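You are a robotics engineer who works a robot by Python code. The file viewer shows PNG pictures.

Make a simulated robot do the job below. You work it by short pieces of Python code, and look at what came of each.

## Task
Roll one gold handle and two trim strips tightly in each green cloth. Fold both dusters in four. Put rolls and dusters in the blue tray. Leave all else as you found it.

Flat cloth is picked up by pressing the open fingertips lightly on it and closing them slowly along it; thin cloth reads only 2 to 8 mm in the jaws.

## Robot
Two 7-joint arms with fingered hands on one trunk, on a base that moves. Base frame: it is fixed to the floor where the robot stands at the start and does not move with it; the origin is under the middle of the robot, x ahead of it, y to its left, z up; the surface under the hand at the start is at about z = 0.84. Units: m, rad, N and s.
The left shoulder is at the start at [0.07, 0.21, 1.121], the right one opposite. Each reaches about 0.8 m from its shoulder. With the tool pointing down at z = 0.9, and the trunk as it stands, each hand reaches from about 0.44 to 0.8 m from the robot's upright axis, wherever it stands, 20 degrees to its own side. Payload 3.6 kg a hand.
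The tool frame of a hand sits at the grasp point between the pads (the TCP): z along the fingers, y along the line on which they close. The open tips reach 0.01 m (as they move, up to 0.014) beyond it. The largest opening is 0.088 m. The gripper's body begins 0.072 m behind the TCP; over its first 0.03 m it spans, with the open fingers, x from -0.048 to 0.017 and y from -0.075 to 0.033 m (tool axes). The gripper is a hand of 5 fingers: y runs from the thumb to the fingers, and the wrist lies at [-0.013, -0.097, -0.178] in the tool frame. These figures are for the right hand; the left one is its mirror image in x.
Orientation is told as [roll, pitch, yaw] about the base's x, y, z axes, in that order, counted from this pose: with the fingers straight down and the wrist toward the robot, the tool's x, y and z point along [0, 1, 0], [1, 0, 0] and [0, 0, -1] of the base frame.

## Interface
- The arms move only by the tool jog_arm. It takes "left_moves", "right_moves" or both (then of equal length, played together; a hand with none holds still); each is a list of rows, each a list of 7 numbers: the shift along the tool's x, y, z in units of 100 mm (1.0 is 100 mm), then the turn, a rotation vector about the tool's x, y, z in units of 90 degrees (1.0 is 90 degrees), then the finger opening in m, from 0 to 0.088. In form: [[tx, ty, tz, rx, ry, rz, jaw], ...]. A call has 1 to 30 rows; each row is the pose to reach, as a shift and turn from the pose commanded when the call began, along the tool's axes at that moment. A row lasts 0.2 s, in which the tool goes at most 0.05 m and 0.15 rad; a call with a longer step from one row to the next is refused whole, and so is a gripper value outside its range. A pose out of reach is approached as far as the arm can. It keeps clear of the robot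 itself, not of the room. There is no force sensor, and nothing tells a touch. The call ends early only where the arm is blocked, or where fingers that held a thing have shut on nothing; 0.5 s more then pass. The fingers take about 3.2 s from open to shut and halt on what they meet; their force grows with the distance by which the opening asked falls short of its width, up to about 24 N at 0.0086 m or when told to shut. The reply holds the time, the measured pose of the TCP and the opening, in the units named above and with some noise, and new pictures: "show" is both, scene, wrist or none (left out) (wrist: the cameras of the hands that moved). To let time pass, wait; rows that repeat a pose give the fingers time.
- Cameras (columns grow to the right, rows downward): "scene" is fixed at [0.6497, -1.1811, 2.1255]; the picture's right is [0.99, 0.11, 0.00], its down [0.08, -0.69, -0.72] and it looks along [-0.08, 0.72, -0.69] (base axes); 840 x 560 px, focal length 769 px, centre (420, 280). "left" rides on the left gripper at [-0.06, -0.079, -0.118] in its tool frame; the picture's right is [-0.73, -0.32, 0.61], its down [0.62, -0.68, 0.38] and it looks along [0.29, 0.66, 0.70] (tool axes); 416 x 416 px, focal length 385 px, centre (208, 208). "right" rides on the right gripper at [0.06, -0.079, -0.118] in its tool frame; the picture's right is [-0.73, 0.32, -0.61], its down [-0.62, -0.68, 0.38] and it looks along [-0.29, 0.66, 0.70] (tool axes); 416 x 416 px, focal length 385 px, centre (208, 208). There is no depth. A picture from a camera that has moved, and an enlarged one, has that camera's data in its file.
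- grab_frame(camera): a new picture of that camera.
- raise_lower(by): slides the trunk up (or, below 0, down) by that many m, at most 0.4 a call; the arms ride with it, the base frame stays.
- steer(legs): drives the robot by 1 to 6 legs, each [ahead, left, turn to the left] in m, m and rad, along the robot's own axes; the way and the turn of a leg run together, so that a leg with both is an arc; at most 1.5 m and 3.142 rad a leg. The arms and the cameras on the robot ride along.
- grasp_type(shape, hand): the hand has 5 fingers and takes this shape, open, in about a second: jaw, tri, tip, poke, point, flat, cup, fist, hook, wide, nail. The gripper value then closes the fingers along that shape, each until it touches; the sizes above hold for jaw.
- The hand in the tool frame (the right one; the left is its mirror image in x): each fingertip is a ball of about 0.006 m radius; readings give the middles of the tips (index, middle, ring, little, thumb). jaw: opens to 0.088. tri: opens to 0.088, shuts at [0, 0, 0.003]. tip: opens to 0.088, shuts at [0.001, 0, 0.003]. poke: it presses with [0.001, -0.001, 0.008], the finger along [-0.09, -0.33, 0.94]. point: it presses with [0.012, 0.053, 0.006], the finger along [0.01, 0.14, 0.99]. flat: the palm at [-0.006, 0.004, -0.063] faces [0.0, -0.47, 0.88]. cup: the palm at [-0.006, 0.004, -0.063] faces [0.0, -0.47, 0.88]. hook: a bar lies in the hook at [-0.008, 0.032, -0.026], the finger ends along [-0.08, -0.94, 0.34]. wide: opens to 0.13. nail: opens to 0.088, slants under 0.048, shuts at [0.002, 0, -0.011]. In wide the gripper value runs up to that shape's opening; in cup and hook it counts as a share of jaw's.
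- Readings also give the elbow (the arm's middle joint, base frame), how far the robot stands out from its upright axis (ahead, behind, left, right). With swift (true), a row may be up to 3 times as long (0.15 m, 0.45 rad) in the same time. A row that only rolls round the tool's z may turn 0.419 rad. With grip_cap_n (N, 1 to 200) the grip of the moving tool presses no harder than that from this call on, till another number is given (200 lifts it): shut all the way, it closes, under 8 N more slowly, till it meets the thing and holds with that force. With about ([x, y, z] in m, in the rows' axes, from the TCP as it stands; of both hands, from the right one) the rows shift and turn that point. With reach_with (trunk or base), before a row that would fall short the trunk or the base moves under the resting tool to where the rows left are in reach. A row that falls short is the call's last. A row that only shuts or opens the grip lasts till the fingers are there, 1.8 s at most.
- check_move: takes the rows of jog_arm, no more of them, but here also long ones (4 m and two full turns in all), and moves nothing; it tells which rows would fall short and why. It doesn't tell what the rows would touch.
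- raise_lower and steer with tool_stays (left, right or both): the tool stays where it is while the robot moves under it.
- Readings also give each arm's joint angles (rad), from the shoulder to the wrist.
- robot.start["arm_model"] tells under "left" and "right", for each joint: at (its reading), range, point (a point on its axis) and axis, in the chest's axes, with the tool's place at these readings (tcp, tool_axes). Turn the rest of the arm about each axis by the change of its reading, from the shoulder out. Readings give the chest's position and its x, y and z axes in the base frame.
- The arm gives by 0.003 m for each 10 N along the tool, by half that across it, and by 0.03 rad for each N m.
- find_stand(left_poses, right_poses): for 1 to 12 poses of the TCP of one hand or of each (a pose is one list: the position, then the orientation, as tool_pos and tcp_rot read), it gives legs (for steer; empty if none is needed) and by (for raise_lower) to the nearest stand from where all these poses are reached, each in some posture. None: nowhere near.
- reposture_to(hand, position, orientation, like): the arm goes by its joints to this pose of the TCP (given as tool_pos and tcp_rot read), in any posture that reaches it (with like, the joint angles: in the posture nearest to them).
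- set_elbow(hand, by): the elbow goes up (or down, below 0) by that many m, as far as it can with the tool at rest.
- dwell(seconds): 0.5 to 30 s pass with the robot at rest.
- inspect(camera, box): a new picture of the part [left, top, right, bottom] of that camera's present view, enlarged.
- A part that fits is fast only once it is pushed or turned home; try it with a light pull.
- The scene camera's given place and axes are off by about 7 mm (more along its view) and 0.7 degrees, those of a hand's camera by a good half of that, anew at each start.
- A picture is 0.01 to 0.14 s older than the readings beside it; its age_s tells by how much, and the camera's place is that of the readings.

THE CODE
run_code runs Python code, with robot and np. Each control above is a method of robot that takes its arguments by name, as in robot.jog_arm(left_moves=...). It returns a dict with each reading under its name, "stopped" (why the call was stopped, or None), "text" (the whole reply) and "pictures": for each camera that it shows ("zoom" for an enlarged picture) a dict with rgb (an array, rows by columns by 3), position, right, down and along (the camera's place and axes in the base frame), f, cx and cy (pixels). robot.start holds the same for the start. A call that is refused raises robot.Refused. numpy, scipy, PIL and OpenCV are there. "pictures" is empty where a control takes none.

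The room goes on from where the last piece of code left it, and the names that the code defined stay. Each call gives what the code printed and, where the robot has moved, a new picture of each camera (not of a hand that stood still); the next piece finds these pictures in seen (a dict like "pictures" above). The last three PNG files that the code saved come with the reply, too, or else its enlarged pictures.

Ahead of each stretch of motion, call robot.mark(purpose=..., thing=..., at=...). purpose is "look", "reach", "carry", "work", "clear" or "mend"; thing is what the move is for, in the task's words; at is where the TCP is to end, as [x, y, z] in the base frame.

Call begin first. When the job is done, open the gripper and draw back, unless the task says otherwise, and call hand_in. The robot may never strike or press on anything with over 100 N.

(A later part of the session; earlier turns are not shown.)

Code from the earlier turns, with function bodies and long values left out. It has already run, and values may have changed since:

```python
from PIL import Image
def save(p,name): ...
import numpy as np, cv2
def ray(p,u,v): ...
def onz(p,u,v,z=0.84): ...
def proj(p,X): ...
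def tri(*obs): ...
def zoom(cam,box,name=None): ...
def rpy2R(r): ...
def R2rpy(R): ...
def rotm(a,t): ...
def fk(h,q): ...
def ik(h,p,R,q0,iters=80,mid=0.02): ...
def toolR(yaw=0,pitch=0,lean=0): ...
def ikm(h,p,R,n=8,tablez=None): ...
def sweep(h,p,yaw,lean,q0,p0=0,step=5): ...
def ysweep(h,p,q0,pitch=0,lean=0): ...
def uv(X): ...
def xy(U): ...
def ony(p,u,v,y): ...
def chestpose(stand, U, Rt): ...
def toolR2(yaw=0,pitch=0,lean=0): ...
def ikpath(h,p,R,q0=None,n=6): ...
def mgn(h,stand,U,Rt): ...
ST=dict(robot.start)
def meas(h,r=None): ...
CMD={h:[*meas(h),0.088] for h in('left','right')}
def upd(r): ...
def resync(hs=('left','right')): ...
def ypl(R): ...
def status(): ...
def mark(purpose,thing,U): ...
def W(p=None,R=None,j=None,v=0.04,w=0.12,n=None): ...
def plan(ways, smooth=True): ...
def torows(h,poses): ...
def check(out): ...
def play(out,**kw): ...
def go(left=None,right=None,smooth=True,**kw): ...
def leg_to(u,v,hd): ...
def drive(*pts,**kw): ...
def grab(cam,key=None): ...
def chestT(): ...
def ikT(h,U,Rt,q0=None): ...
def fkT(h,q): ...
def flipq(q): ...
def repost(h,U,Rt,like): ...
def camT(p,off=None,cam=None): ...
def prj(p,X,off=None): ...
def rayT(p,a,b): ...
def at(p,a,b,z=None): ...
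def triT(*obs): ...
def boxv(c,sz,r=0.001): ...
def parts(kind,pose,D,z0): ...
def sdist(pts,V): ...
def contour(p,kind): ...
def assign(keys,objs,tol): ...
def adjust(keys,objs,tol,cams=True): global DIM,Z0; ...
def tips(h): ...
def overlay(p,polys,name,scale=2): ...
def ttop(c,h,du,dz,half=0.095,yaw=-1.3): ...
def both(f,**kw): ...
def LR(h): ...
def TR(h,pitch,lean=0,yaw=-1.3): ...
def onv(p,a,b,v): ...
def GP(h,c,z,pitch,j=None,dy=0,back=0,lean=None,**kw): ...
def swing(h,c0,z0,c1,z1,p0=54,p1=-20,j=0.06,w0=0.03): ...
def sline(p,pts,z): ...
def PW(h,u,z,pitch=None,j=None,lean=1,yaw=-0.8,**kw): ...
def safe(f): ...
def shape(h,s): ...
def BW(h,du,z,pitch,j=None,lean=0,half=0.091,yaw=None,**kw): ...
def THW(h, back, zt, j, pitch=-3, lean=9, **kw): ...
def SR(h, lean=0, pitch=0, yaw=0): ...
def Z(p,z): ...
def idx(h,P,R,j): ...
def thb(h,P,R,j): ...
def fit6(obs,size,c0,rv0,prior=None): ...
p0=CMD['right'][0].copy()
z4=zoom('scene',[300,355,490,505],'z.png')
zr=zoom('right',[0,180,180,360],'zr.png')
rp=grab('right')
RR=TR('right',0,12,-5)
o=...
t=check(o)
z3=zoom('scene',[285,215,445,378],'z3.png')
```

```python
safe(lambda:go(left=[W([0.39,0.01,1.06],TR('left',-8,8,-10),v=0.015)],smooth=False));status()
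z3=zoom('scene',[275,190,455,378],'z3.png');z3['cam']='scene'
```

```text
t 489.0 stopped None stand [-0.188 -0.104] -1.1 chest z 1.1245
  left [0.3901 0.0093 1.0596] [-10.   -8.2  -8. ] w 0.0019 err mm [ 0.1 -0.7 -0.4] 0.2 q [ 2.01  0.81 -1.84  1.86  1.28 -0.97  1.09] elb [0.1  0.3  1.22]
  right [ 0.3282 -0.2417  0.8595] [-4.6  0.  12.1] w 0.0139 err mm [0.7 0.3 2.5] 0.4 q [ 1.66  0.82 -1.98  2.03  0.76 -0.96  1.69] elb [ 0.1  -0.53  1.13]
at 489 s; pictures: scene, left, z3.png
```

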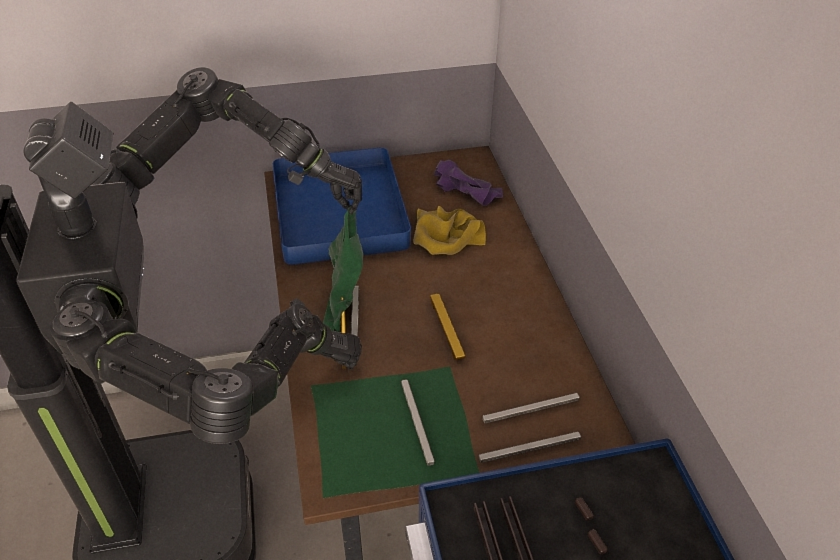

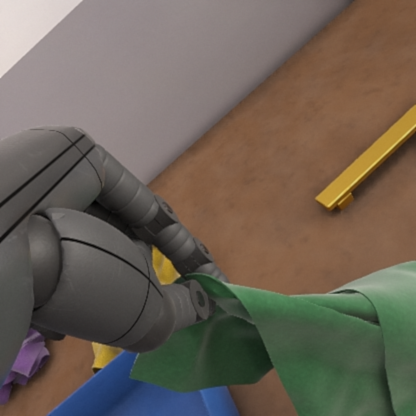

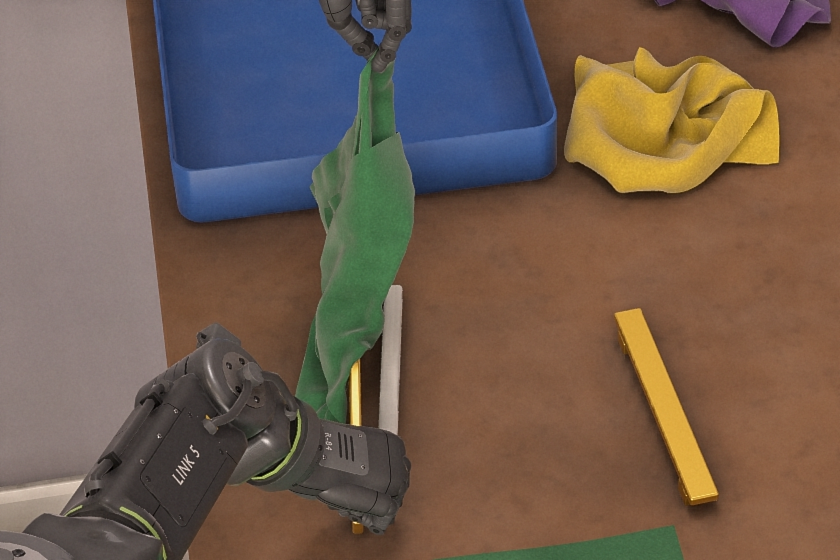

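```python
rp=grab('right');Image.fromarray(cv2.resize(rp['rgb'],None,fx=2,fy=2,interpolation=cv2.INTER_CUBIC)).save('r.png')
z4=zoom('scene',[305,265,385,345],'z.png');z4['cam']='scene'
print(tips('right').round(4))
```

```text
[[ 0.3407 -0.2424  0.8565]
 [ 0.3253 -0.2585  0.9072]
 [ 0.3216 -0.2733  0.9086]
 [ 0.3206 -0.284   0.9103]
 [ 0.3157 -0.2388  0.8574]]
at 492 s; pictures: r.png, z.png
```

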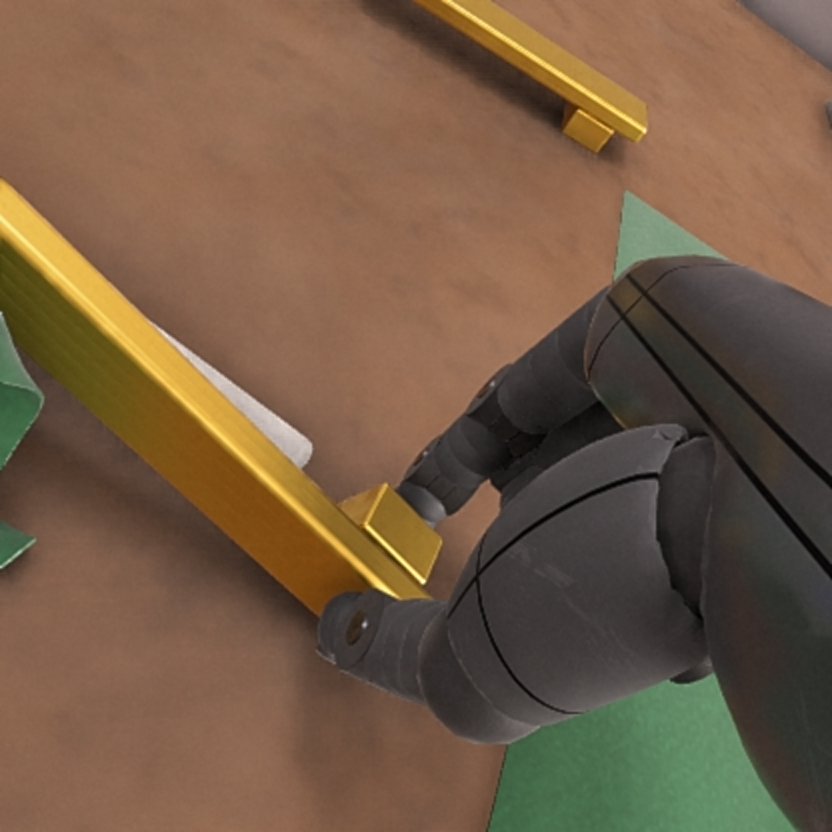

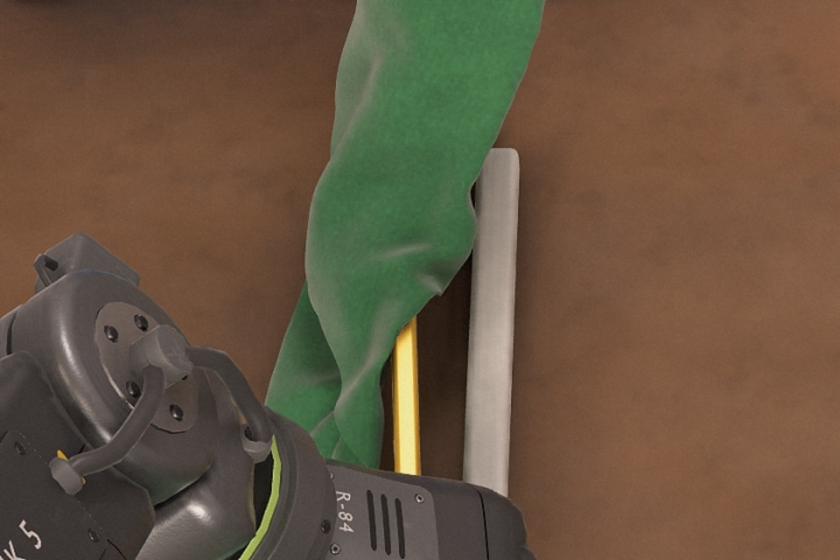

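```python
o=plan({'left':[W([0.392,0.05,1.0],TR('left',-4,12,-10),v=0.02),W([0.395,0.085,0.955],None,v=0.015),W([0.398,0.105,0.955],None,v=0.006)]})
t=check(o);print(t[:100])
if 'every row' in t: safe(lambda:play(o));status()
z3=zoom('scene',[275,190,455,378],'z3.png');z3['cam']='scene'
```

```text
every row is in reach
left fingertips at the last pose, as now bent (base frame): [[0.342, 0.222, 0.
t 496.4 stopped None stand [-0.188 -0.104] -1.1 chest z 1.1253
  left [0.3978 0.1035 0.9536] [-10.3  -4.  -11.9] w 0.0022 err mm [-0.2 -1.5 -1.4] 0.3 q [ 1.82  1.02 -1.91  1.79  1.33 -0.73  0.81] elb [0.07 0.35 1.16]
  right [ 0.328  -0.2404  0.8576] [-4.6  0.1 12. ] w 0.0143 err mm [0.5 1.6 0.6] 0.4 q [ 1.65  0.82 -1.98  2.03  0.75 -0.96  1.69] elb [ 0.1  -0.53  1.13]
at 496 s; pictures: scene, left, z3.png
```

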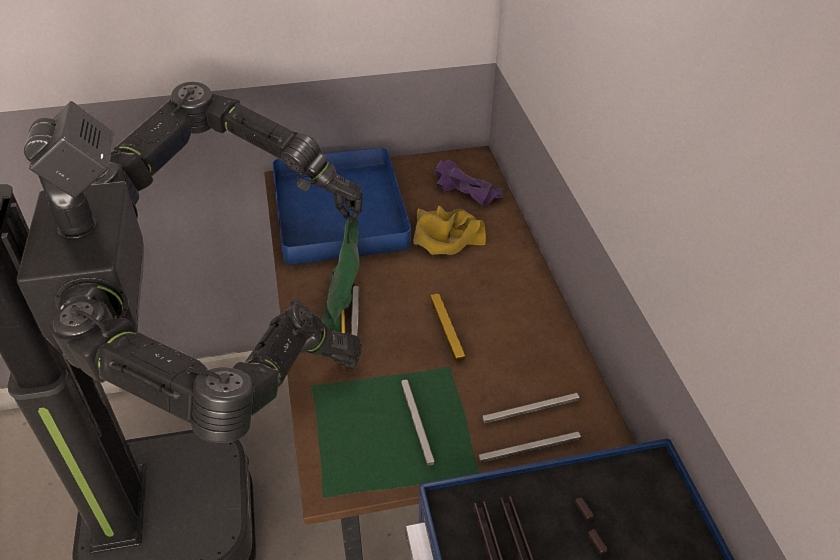

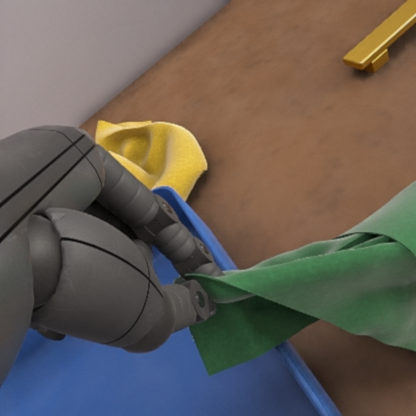

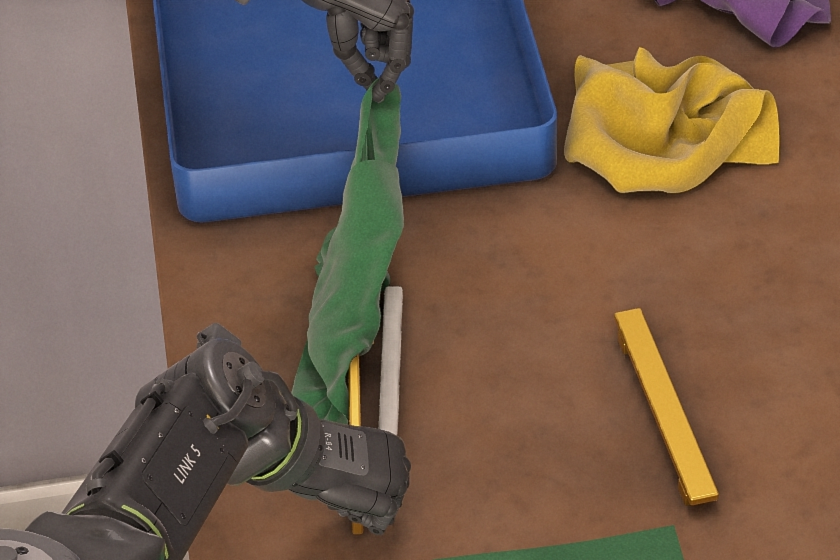

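```python
safe(lambda:go(left=[W([0.402,0.13,0.961],None,v=0.004)],smooth=False));status()
z3=zoom('scene',[275,190,455,378],'z3.png');z3['cam']='scene'
```

```text
t 498.9 stopped None stand [-0.188 -0.104] -1.1 chest z 1.1246
  left [0.4017 0.1262 0.9584] [-10.3  -4.  -12. ] w 0.0019 err mm [-0.3 -3.8 -2.6] 0.3 q [ 1.85  1.06 -1.94  1.75  1.42 -0.72  0.71] elb [0.06 0.35 1.16]
  right [ 0.3281 -0.238   0.8581] [-4.4  0.1 12.1] w 0.0143 err mm [0.6 4.  1.1] 0.6 q [ 1.65  0.81 -1.98  2.03  0.75 -0.96  1.69] elb [ 0.1  -0.53  1.13]
at 499 s; pictures: scene, left, z3.png
```

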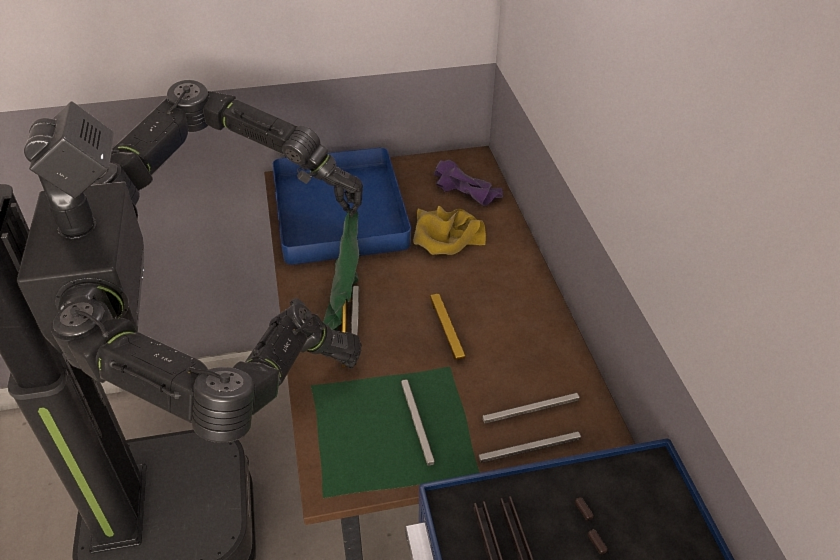

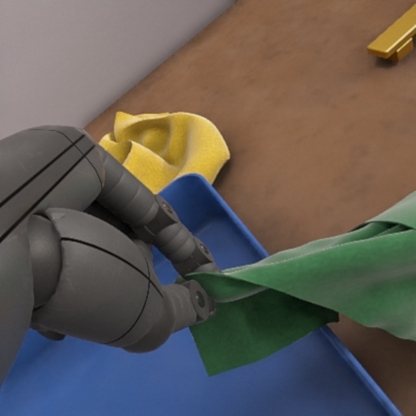

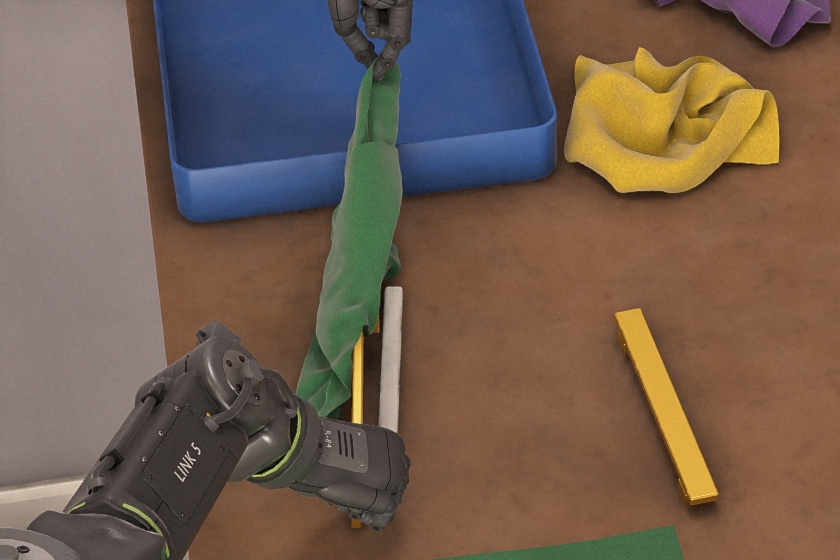

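```python
z4=zoom('scene',[320,265,380,325],'z.png');z4['cam']='scene'
rp=grab('right');save(rp,'r.png')
```

```text
at 499 s; pictures: z.png, r.png
```

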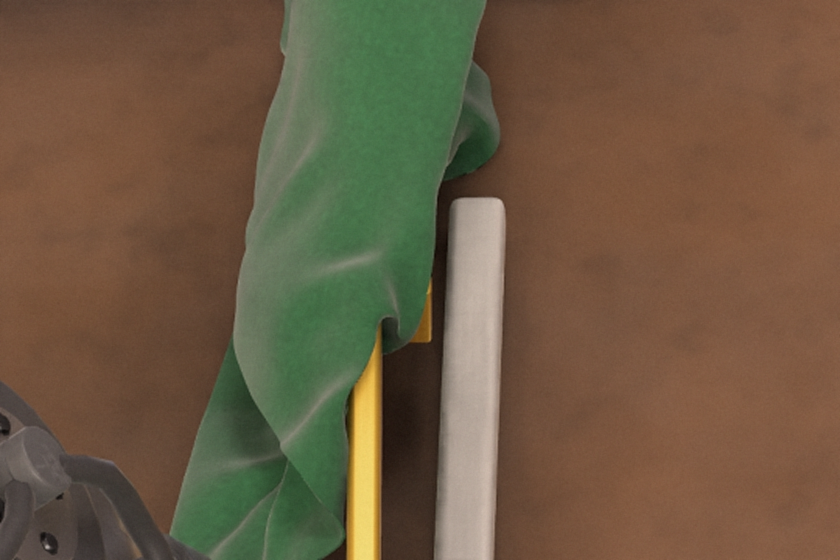

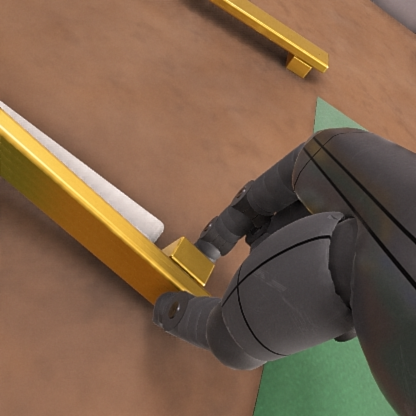

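```python
safe(lambda:go(left=[W([0.425,0.14,0.961],None,v=0.005)],smooth=False));status()
z3=zoom('scene',[275,190,455,378],'z3.png');z3['cam']='scene'
```

```text
STOP stopped in row 6 (right hand): the held thing left the tool; the commanded pose is now the measured one [] t: 500.9
left_tool_pos: [0.358, 0.2662, 0.9611]
left_tcp_rot: [-0.208, -0.07, 0.143]
left_grip_width: 0.0022
left_shape: tip
left_fingertips: [[-0.0038, -0.0028, -0.0003], [0.007, -0.0021, -0.0491], [0.0209, -0.0047, -0.0551], [0.0307, -0.0047, -0.0589], [0.0064, -0.0026, 0.0002]]
left_joint angles: [1.826, 1.018, -1.915, 1.634, 1.51, -0.712, 0.583]
left_elbow: [-0.0451, 0.351, 1.162]
right_tool_pos: [0.3876, -0.1252, 0.857]
right_tcp_rot: [0.208, 0.002, 0.244]
right_grip_width: 0.0
right_shape: tip
right_fingertips: [[0.0029, -0.0019, 0.0001], [-0.0071, -0.0031, -0.0407], [-0.021, -0.0062, -0
t 500.9 stopped stopped in row 6 (right hand): the held thing left the tool; the commanded pose is now the measured one stand [-0.188 -0.104] -1.1 chest z 1.1246
  left [0.424  0.1388 0.9611] [-10.3  -4.  -11.9] w 0.0022 err mm [-1.  -1.2  0.1] 0.3 q [ 1.83  1.02 -1.92  1.63  1.51 -0.71  0.58] elb [0.07 0.35 1.16]
  right [ 0.3278 -0.2417  0.857 ] [-4.5  0.1 11.9] w 0.0 err mm [0.3 0.3 0. ] 0.5 q [ 1.65  0.82 -1.99  2.03  0.75 -0.96  1.69] elb [ 0.1  -0.53  1.13]
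t 500.9 stopped stopped in row 6 (right hand): the held thing left the tool; the commanded pose is now the measured one stand [-0.188 -0.104] -1.1 chest z 1.1246
  left [0.424  0.1388 0.9611] [-10.3  -4.  -11.9] w 0.0022 err mm [0. 0. 0.] 0.0 q [ 1.83  1.02 -1.92  1.63  1.51 -0.71  0.58] elb [0.07 0.35 1.16]
  right [ 0.3278 -0.2417  0.857 ] [-4.5  0.1 11.9] w 0.0 err mm [0.3 0.3 0. ] 0.5 q [ 1.65  0.82 -1.99  2.03  0.75 -0.96  1.69] elb [ 0.1  -0.53  1.13]
at 501 s; pictures: scene, right, left, z3.png
```

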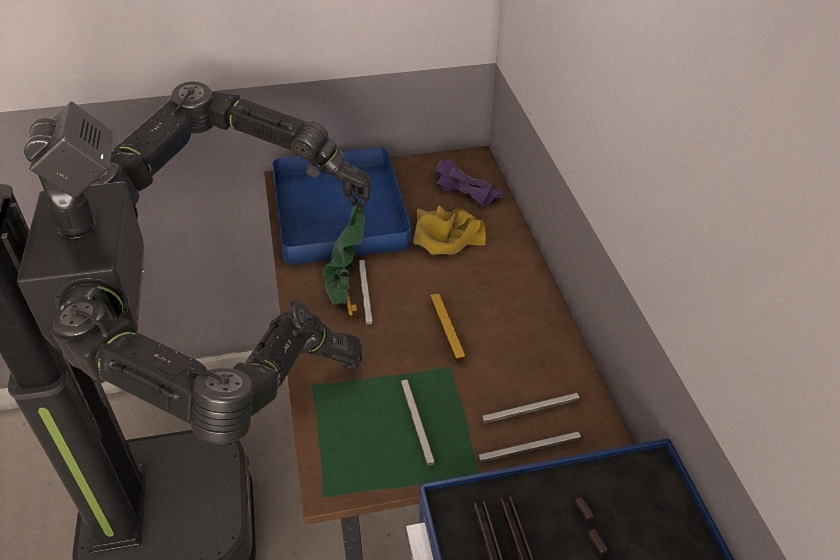

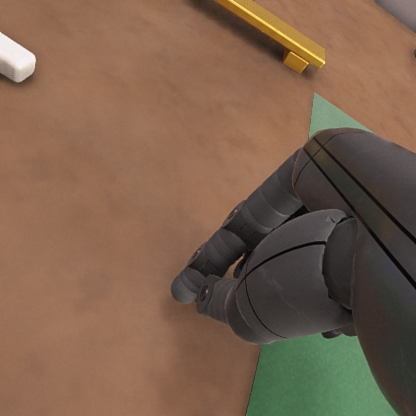

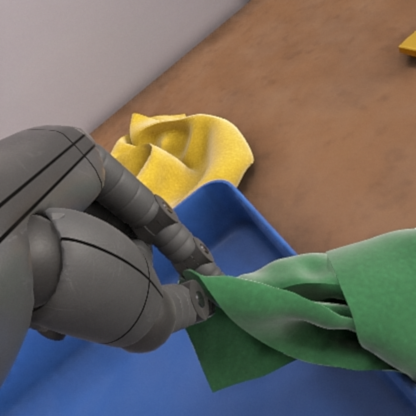

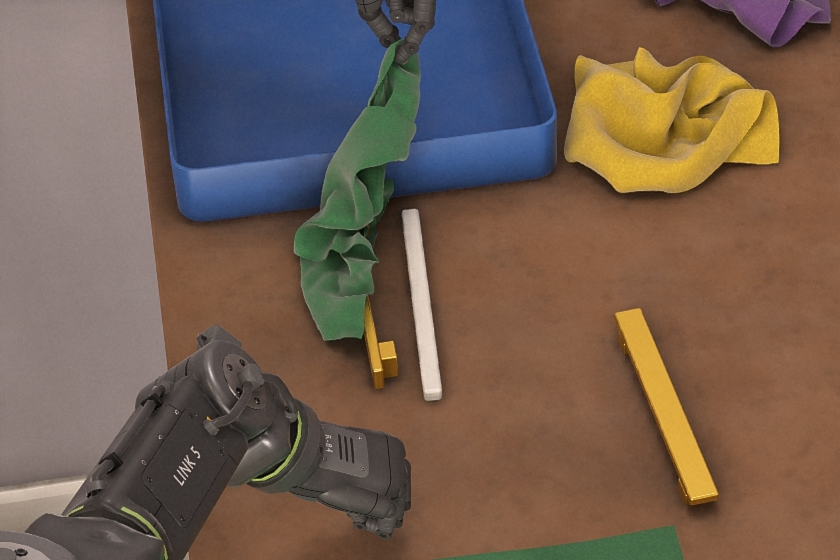

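```python
z4=zoom('scene',[310,225,390,325],'z.png');z4['cam']='scene'
print(at(z3,378,382,0.86),at(z3,366,300,0.86),at(z3,410,212,0.85),at(z3,432,393,0.85))
```

```text
[ 0.3539 -0.1231  0.86  ] [ 0.3584 -0.0328  0.86  ] [0.4108 0.0725 0.85  ] [ 0.3934 -0.134   0.85  ]
at 503 s; pictures: z.png
```

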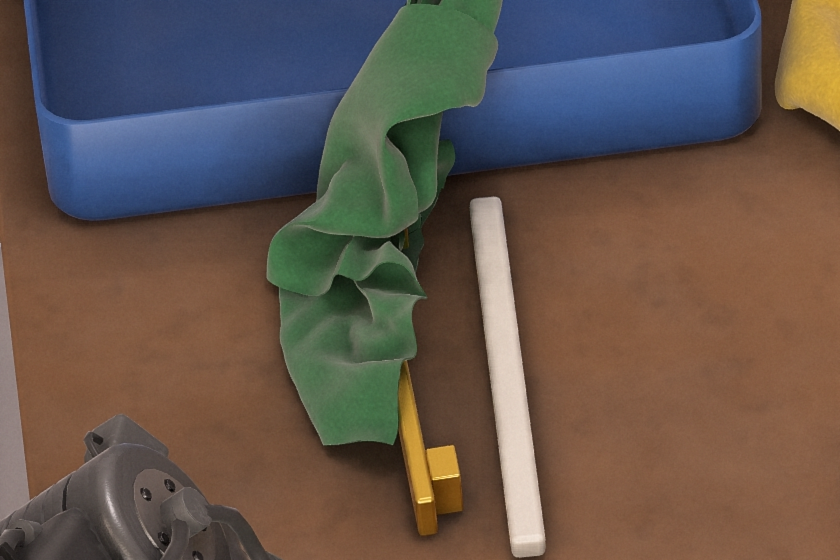

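```python
print([at(z4,*c,0.861).round(4) for c in[(425,497),(404,365),(428,449),(456,446),(461,476),(433,480)]])
mark('mend','gold handle',[0.356,-0.083,0.856])
RR=TR('right',0,10,-3)
o=plan({'right':[W([0.335,-0.20,0.885],None,0.012),W([0.356,-0.10,0.89],RR,0.028),W([0.356,-0.085,0.882],None,0.028)]})
t=check(o);print(t[:100])
if 'every row' in t: safe(lambda:play(o));status()
zr=zoom('right',[60,170,260,370],'zr.png');zr['cam']='right'
```

```text
[array([ 0.3559, -0.1101,  0.861 ]), array([ 0.3592, -0.0322,  0.861 ]), array([ 0.3614, -0.0833,  0.861 ]), array([ 0.373, -0.084,  0.861]), array([ 0.3722, -0.1015,  0.861 ]), array([ 0.3606, -0.1013,  0.861 ])]
every row is in reach
right fingertips at the last pose, as now bent (base frame): [[0.36, 0.036, 0.
t 505.7 stopped None stand [-0.188 -0.104] -1.1 chest z 1.1248
  left [0.4242 0.1393 0.9611] [-10.3  -4.  -11.9] w 0.0022 err mm [0.3 0.4 0. ] 0.0 q [ 1.83  1.02 -1.92  1.64  1.51 -0.71  0.58] elb [0.07 0.35 1.16]
  right [ 0.3548 -0.0846  0.8812] [-2.5  0.2 10. ] w 0.026 err mm [-1.2  0.4 -0.8] 0.5 q [ 1.64  0.32 -1.87  1.74  0.9  -1.12  1.74] elb [ 0.17 -0.39  1.14]
at 506 s; pictures: scene, right, zr.png
```

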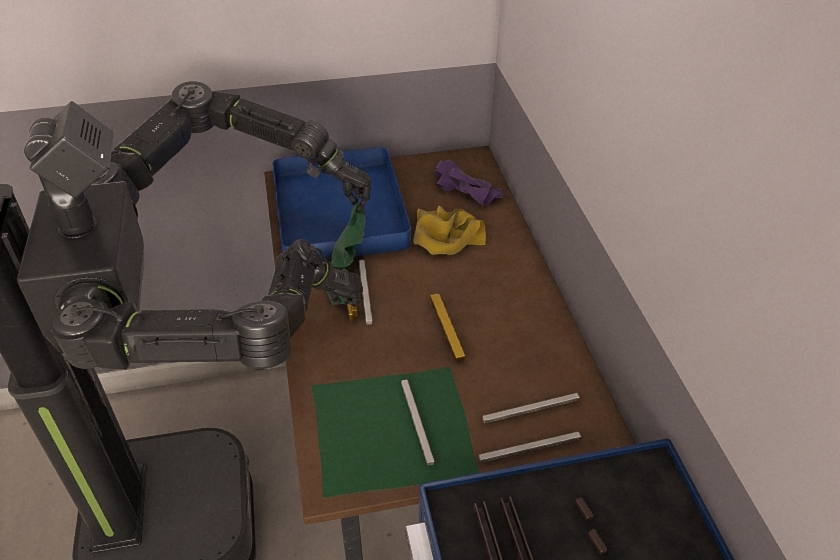

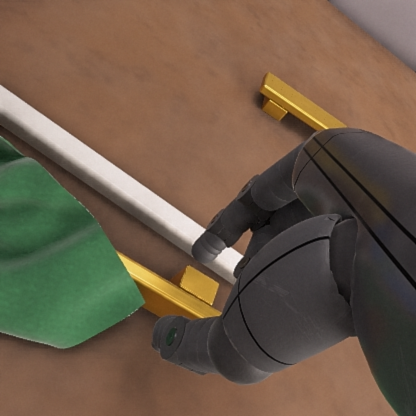

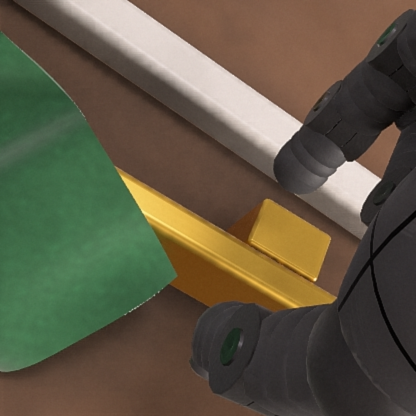

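```python
print('foot',triT((zr,266,200),(z4,456,446)),triT((zr,248,241),(z4,428,449)),triT((zr,331,237),(z4,461,476)))
print('cloth corner',triT((zr,177,274),(z4,395,444)),triT((zr,5,372),(z4,322,445)))
```

```text
foot (array([ 0.3725, -0.0844,  0.861 ]), [0.0005, 0.0005]) (array([ 0.361 , -0.084 ,  0.8616]), [0.0003, 0.0003]) (array([ 0.3721, -0.1018,  0.8613]), [0.0001, 0.0001])
cloth corner (array([ 0.3487, -0.074 ,  0.8574]), [0.0001, 0.0001]) (array([ 0.3205, -0.0547,  0.8441]), [0.0006, 0.0006])
at 506 s; pictures: none, as the robot has not moved
```

```python
RR=TR('right',0,6,-3)
ok=safe(lambda:go(right=[W([0.3565,-0.088,0.876],RR,0.037,n=2),W([0.357,-0.088,0.854],None,0.037,n=3),W([0.3575,-0.0755,0.854],None,0.037,n=2),W(j=0.0,n=1),W(n=2)],smooth=False,grip_cap_n=200))
status()
if ok and 0.004<ST['right_grip_width']<0.012:
    safe(lambda:go(right=[W([0.35,-0.19,0.857],None,None,v=0.02)],left=[W([0.41,0.135,0.955])],smooth=False));status()
z3=zoom('scene',[275,190,455,378],'z3.png');z3['cam']='scene'
```

```text
t 510.9 stopped None stand [-0.188 -0.104] -1.1 chest z 1.1241
  left [0.4242 0.1393 0.9611] [-10.3  -4.  -11.9] w 0.0022 err mm [0.3 0.4 0. ] 0.0 q [ 1.83  1.02 -1.91  1.64  1.51 -0.71  0.58] elb [0.07 0.35 1.16]
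  right [ 0.3562 -0.0755  0.8538] [-2.6  0.1  5.9] w 0.0 err mm [-1.3 -0.  -0.2] 0.4 q [ 1.61  0.24 -1.91  1.66  0.88 -1.15  1.74] elb [ 0.18 -0.37  1.13]
at 511 s; pictures: scene, right, z3.png
```

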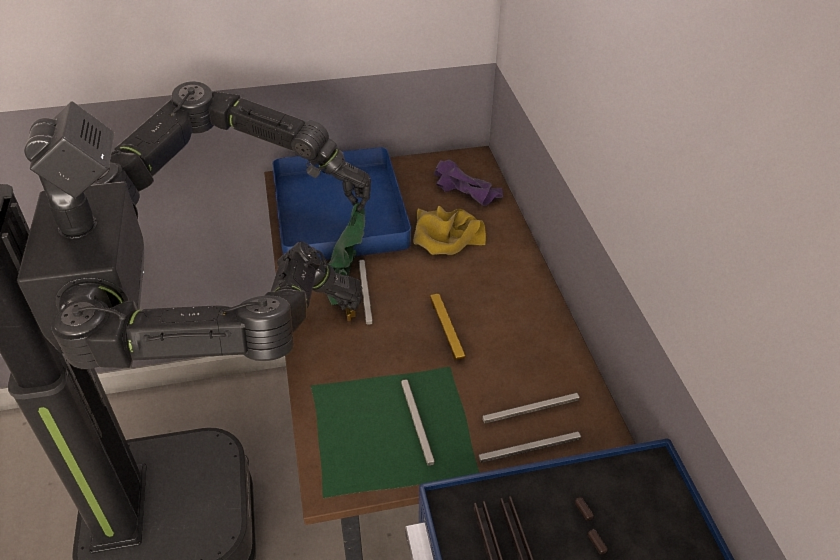

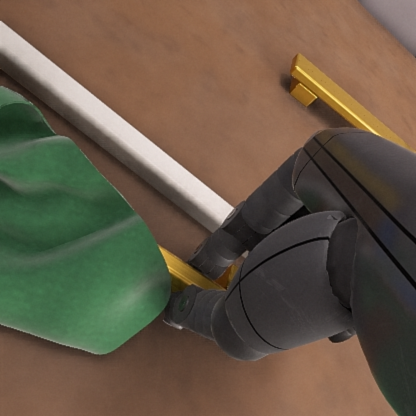

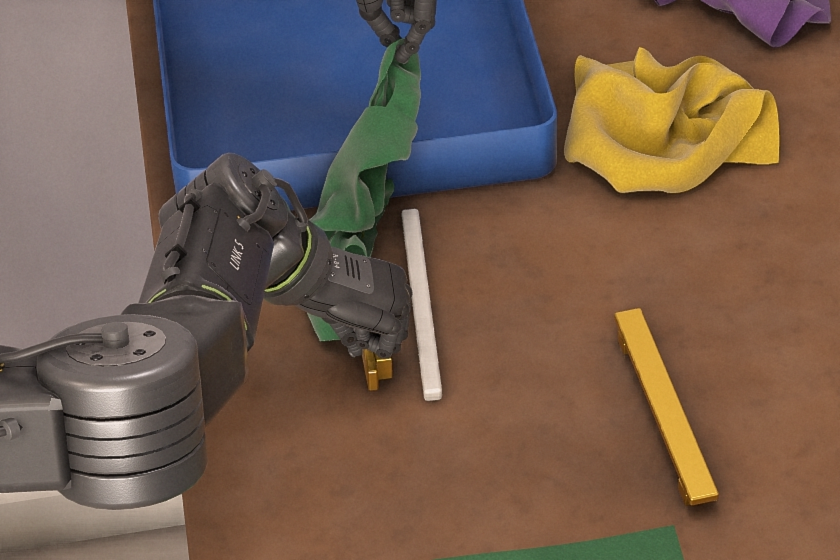

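```python
print(ST['right_fingertips'])
safe(lambda:go(right=[W([0.35,-0.175,0.856],None,None,v=0.02)],smooth=False));status();print(ST['right_fingertips'])
z3=zoom('scene',[275,190,455,378],'z3.png');z3['cam']='scene'
```

```text
[[0.0014, 0.0036, 0.0042], [-0.0067, -0.0031, -0.0452], [-0.0214, -0.0064, -0.0526], [-0.0303, -0.0058, -0.0572], [0.0002, -0.01, 0.0028]]
t 514.3 stopped None stand [-0.188 -0.104] -1.1 chest z 1.1242
  left [0.4241 0.1382 0.9604] [-10.3  -4.  -11.9] w 0.0022 err mm [ 0.1 -0.7 -0.7] 0.0 q [ 1.83  1.02 -1.92  1.64  1.51 -0.71  0.59] elb [0.07 0.35 1.16]
  right [ 0.3495 -0.1749  0.8558] [-2.6  0.   6. ] w 0.0 err mm [-0.5  0.1 -0.2] 0.4 q [ 1.65  0.54 -1.96  1.87  0.83 -1.07  1.69] elb [ 0.15 -0.46  1.14]
[[0.0014, 0.0036, 0.0042], [-0.0074, -0.0022, -0.0488], [-0.0212, -0.0044, -0.0539], [-0.0311, -0.0054, -0.0598], [0.0012, -0.0098, 0.0027]]
at 514 s; pictures: scene, right, z3.png
```

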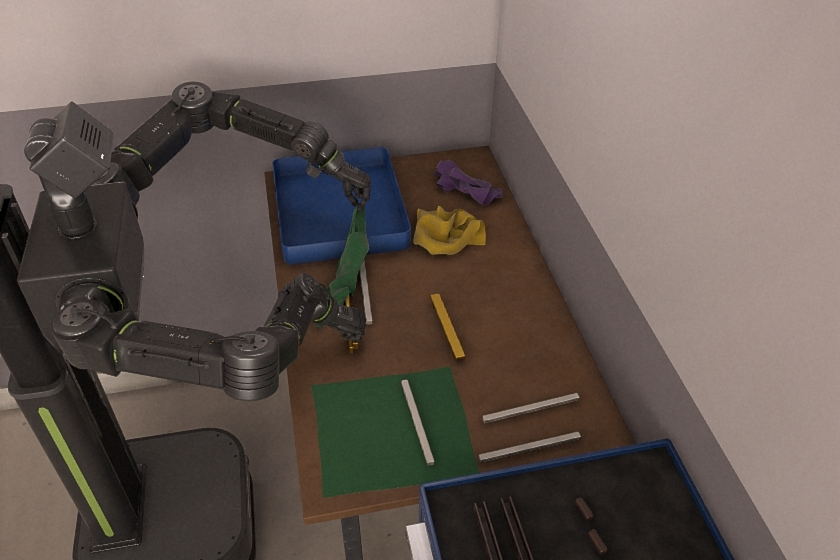

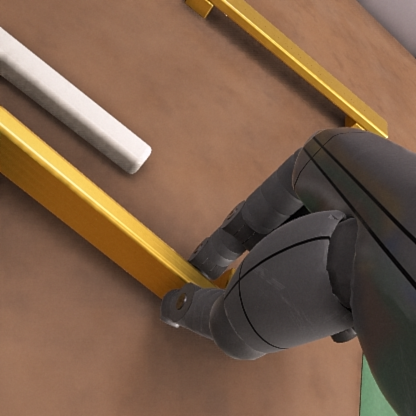

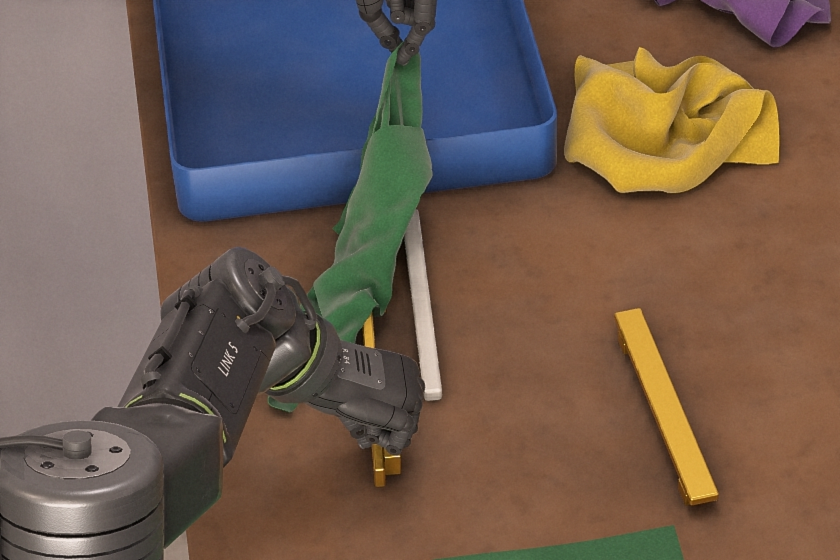

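```python
def ten():
    return [((meas(h)[0]-CMD[h][0])*1e3).round(1) for h in('left','right')]
mx=0
for v in(-0.205,-0.217,-0.229,-0.24):
    ok=safe(lambda:go(right=[W([0.35+(v+0.175)*0.15,v,0.857],None,None,v=0.006)],smooth=False))
    e=ten();print(v,e,ST['left_grip_width'],ST['right_fingertips'][0],ST['right_fingertips'][4]);f=e[1][1]-e[0][1]
    if not ok or f<mx-3 or f>14: break
    mx=max(mx,f)
z3=zoom('scene',[275,190,455,378],'z3.png');z3['cam']='scene'
```

```text
-0.205 [array([-0.5, -3.4, -1.8]), array([0.6, 2.2, 2. ])] 0.0019 [0.0014, 0.0036, 0.0042] [0.0034, -0.0101, 0.0034]
-0.217 [array([-0.9, -5.1, -2.5]), array([0.4, 4.4, 2.2])] 0.0019 [0.0025, 0.0043, 0.0039] [0.0048, -0.0102, 0.003]
-0.229 [array([-1.3, -7. , -3.2]), array([0.7, 5.6, 3.3])] 0.0003 [0.0025, 0.0043, 0.0039] [0.0076, -0.0091, 0.0033]
-0.24 [array([-1.9, -8.9, -3.6]), array([0.8, 8.4, 4.8])] 0.0 [0.0025, 0.0043, 0.0039] [0.0082, -0.0094, 0.0019]
at 519 s; pictures: scene, right, left, z3.png
```

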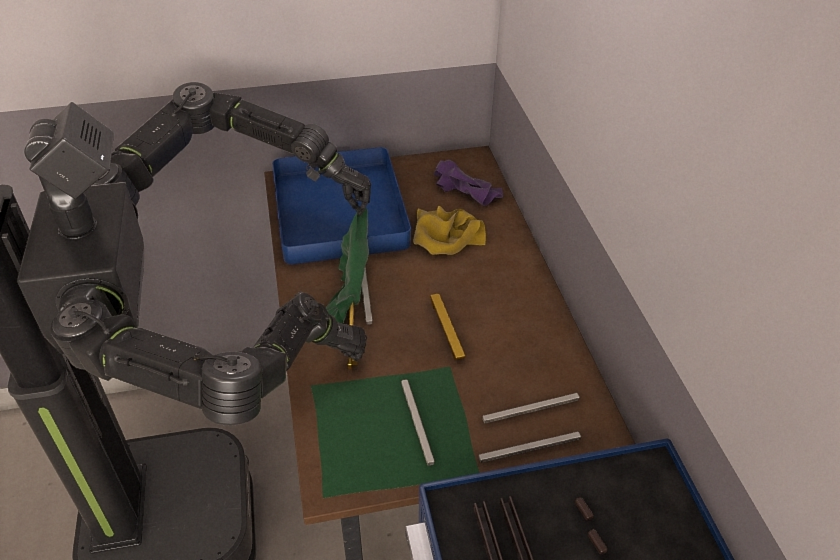

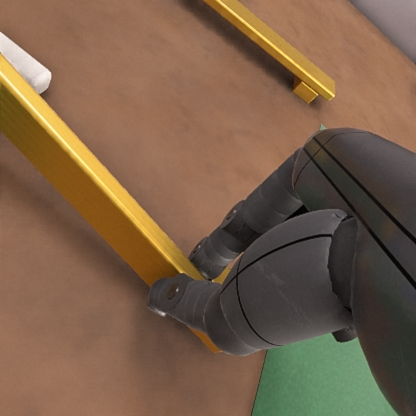

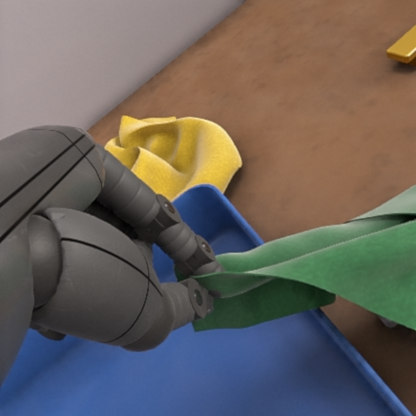

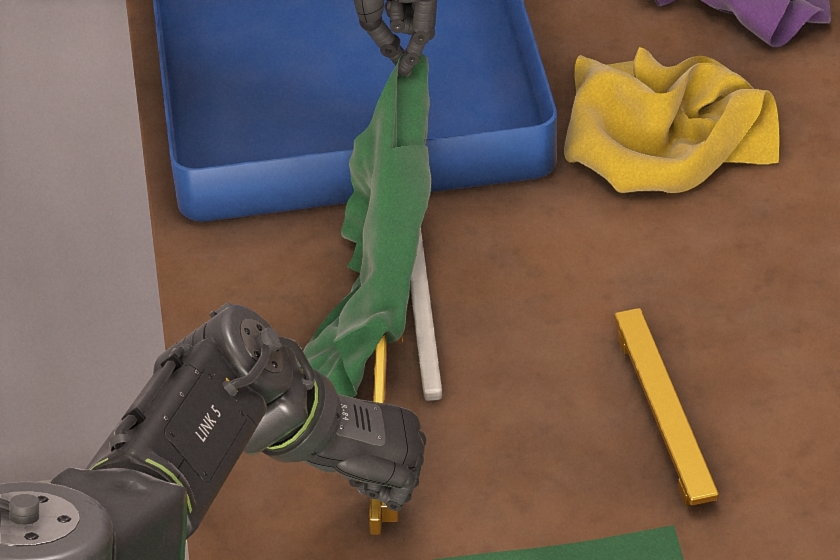

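```python
z4=zoom('scene',[330,275,375,315],'z.png');z4['cam']='scene'
safe(lambda:go(right=[W([0.345,-0.215,0.854],None,None,n=4)],left=[W([0.40,0.06,0.97],None,n=4)],smooth=False));status()
z3=zoom('scene',[320,255,390,325],'z3.png');z3['cam']='scene'
```

```text
t 522.8 stopped None stand [-0.188 -0.104] -1.1 chest z 1.124
  left [0.4    0.059  0.9704] [-10.3  -4.  -11.9] w 0.0 err mm [ 0.  -1.   0.4] 0.0 q [ 1.87  0.92 -1.93  1.8   1.3  -0.77  0.95] elb [0.09 0.33 1.18]
  right [ 0.3451 -0.2152  0.854 ] [-2.6  0.1  5.8] w 0.0 err mm [ 0.1 -0.2  0. ] 0.5 q [ 1.68  0.66 -2.    1.93  0.81 -1.02  1.65] elb [ 0.13 -0.49  1.14]
at 523 s; pictures: scene, right, left, z.png, z3.png
```

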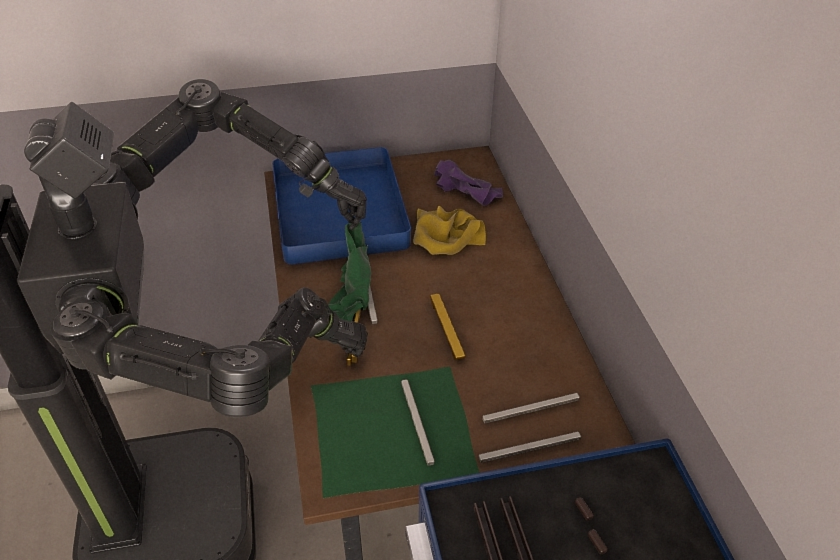

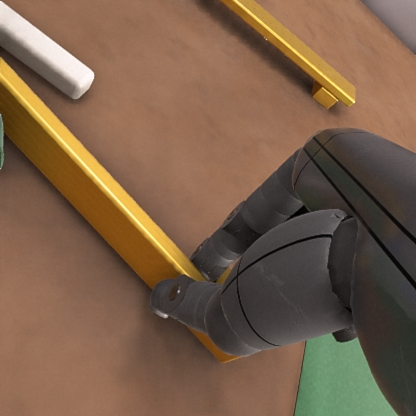

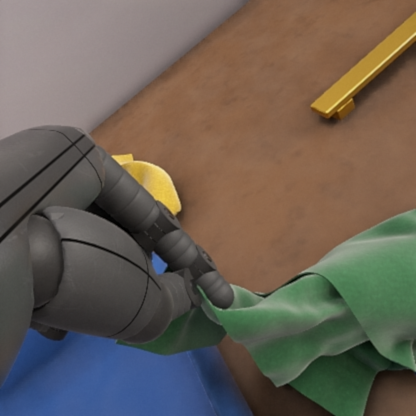

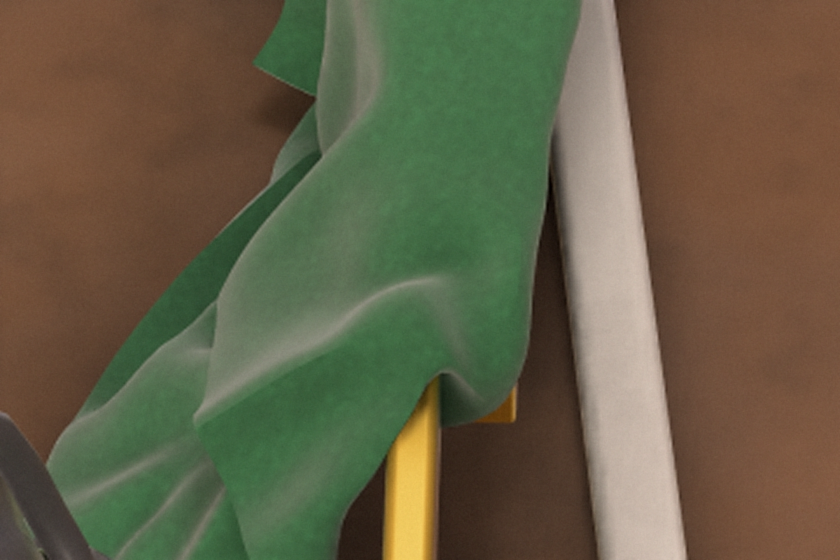

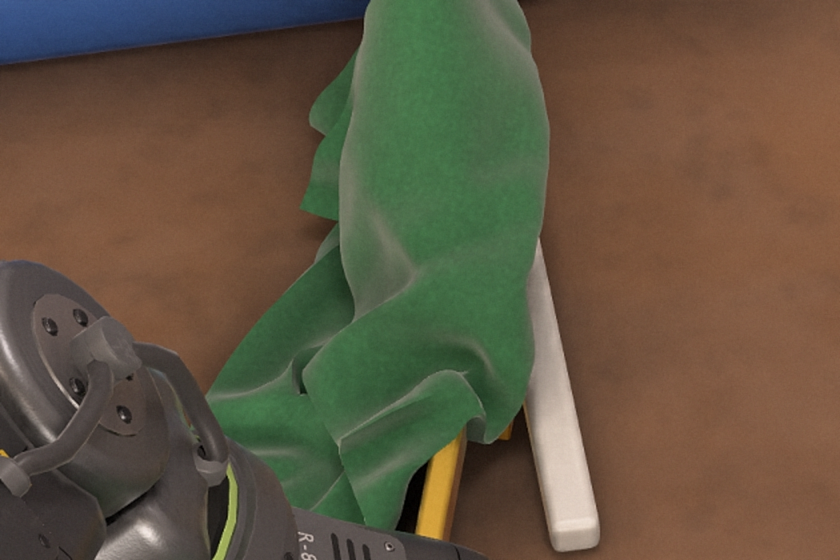

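```python
o=plan({'left':[W([0.36,0.0,1.04],TR('left',-5,12,-5),v=0.025),W([0.28,-0.04,1.03],TR('left',0,12,0),v=0.025)]})
t=check(o);print(t[:100])
if 'every row' in t: safe(lambda:play(o));status()
z3=zoom('scene',[290,215,400,335],'z3.png');z3['cam']='scene'
```

```text
every row is in reach
left fingertips at the last pose, as now bent (base frame): [[0.272, 0.044, 1.
t 525.8 stopped None stand [-0.188 -0.104] -1.1 chest z 1.1244
  left [ 0.2795 -0.0413  1.03  ] [  0.1  -0.1 -12.2] w 0.0 err mm [-0.5 -1.3  0. ] 0.3 q [ 2.05  0.76 -1.82  2.21  1.24 -1.2   1.65] elb [0.1  0.29 1.23]
  right [ 0.3447 -0.2153  0.8548] [-2.4  0.1  5.9] w 0.0 err mm [-0.3 -0.3  0.8] 0.6 q [ 1.68  0.66 -2.    1.93  0.81 -1.02  1.65] elb [ 0.13 -0.49  1.14]
at 526 s; pictures: scene, left, z3.png
```

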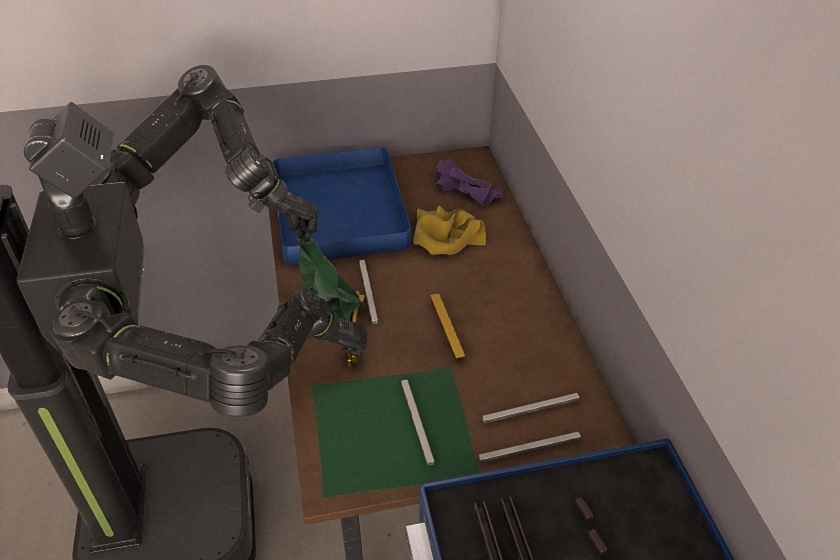

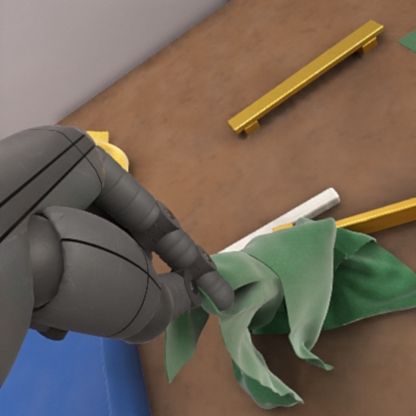

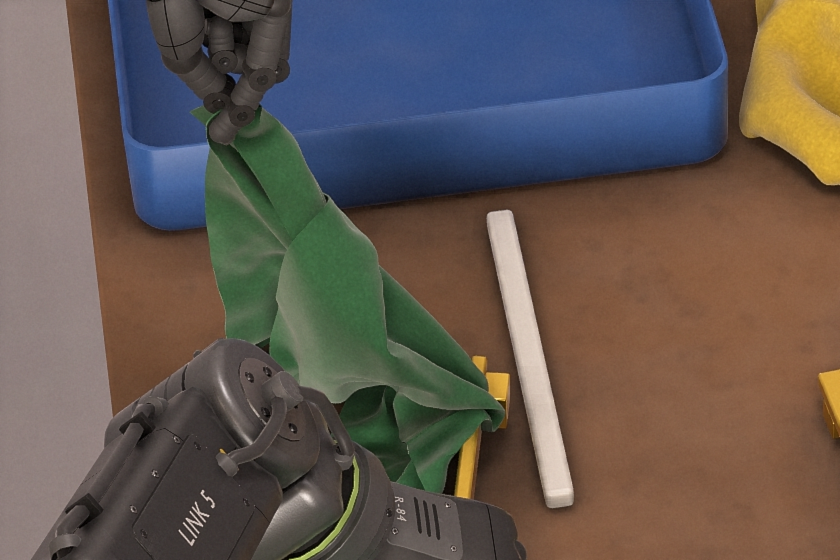

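```python
z3=zoom('scene',[325,280,380,325],'z3.png');z3['cam']='scene'
zl=zoom('left',[250,180,380,310],'zl.png');zl['cam']='left'
```

```text
at 528 s; pictures: z3.png, zl.png
```

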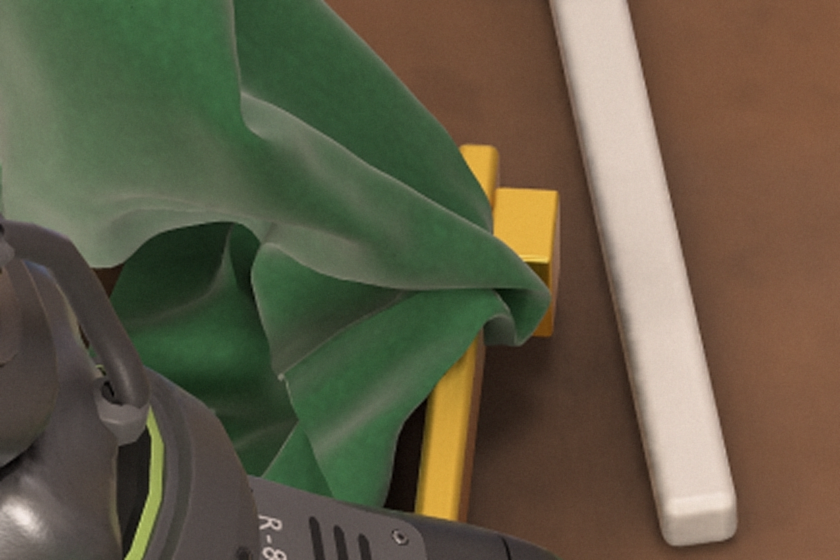

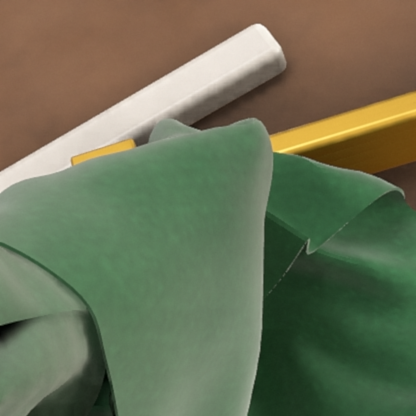

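```python
o=plan({'left':[W([0.36,-0.08,1.05],TR('left',-5,15,0),v=0.025),W([0.445,-0.115,1.05],TR('left',-5,15,0),v=0.025),W([0.46,-0.125,1.085],None,v=0.008)]})
t=check(o);print(t[:100])
if 'every row' in t: safe(lambda:play(o));status()
z3=zoom('scene',[310,230,430,360],'z3.png');z3['cam']='scene'
```

```text
every row is in reach
left fingertips at the last pose, as now bent (base frame): [[0.469, 0.021, 1.
t 533.5 stopped None stand [-0.188 -0.104] -1.1 chest z 1.1239
  left [ 0.4598 -0.1276  1.0838] [ -0.1  -4.9 -14.8] w 0.0 err mm [-0.2 -2.6 -1.2] 0.2 q [ 1.94  0.3  -1.75  1.32  1.37 -1.04  1.23] elb [0.17 0.16 1.23]
  right [ 0.3449 -0.2155  0.8551] [-2.3 -0.3  6. ] w 0.0 err mm [-0.1 -0.5  1.1] 0.8 q [ 1.68  0.66 -2.    1.94  0.8  -1.03  1.65] elb [ 0.13 -0.49  1.14]
at 534 s; pictures: scene, left, z3.png
```

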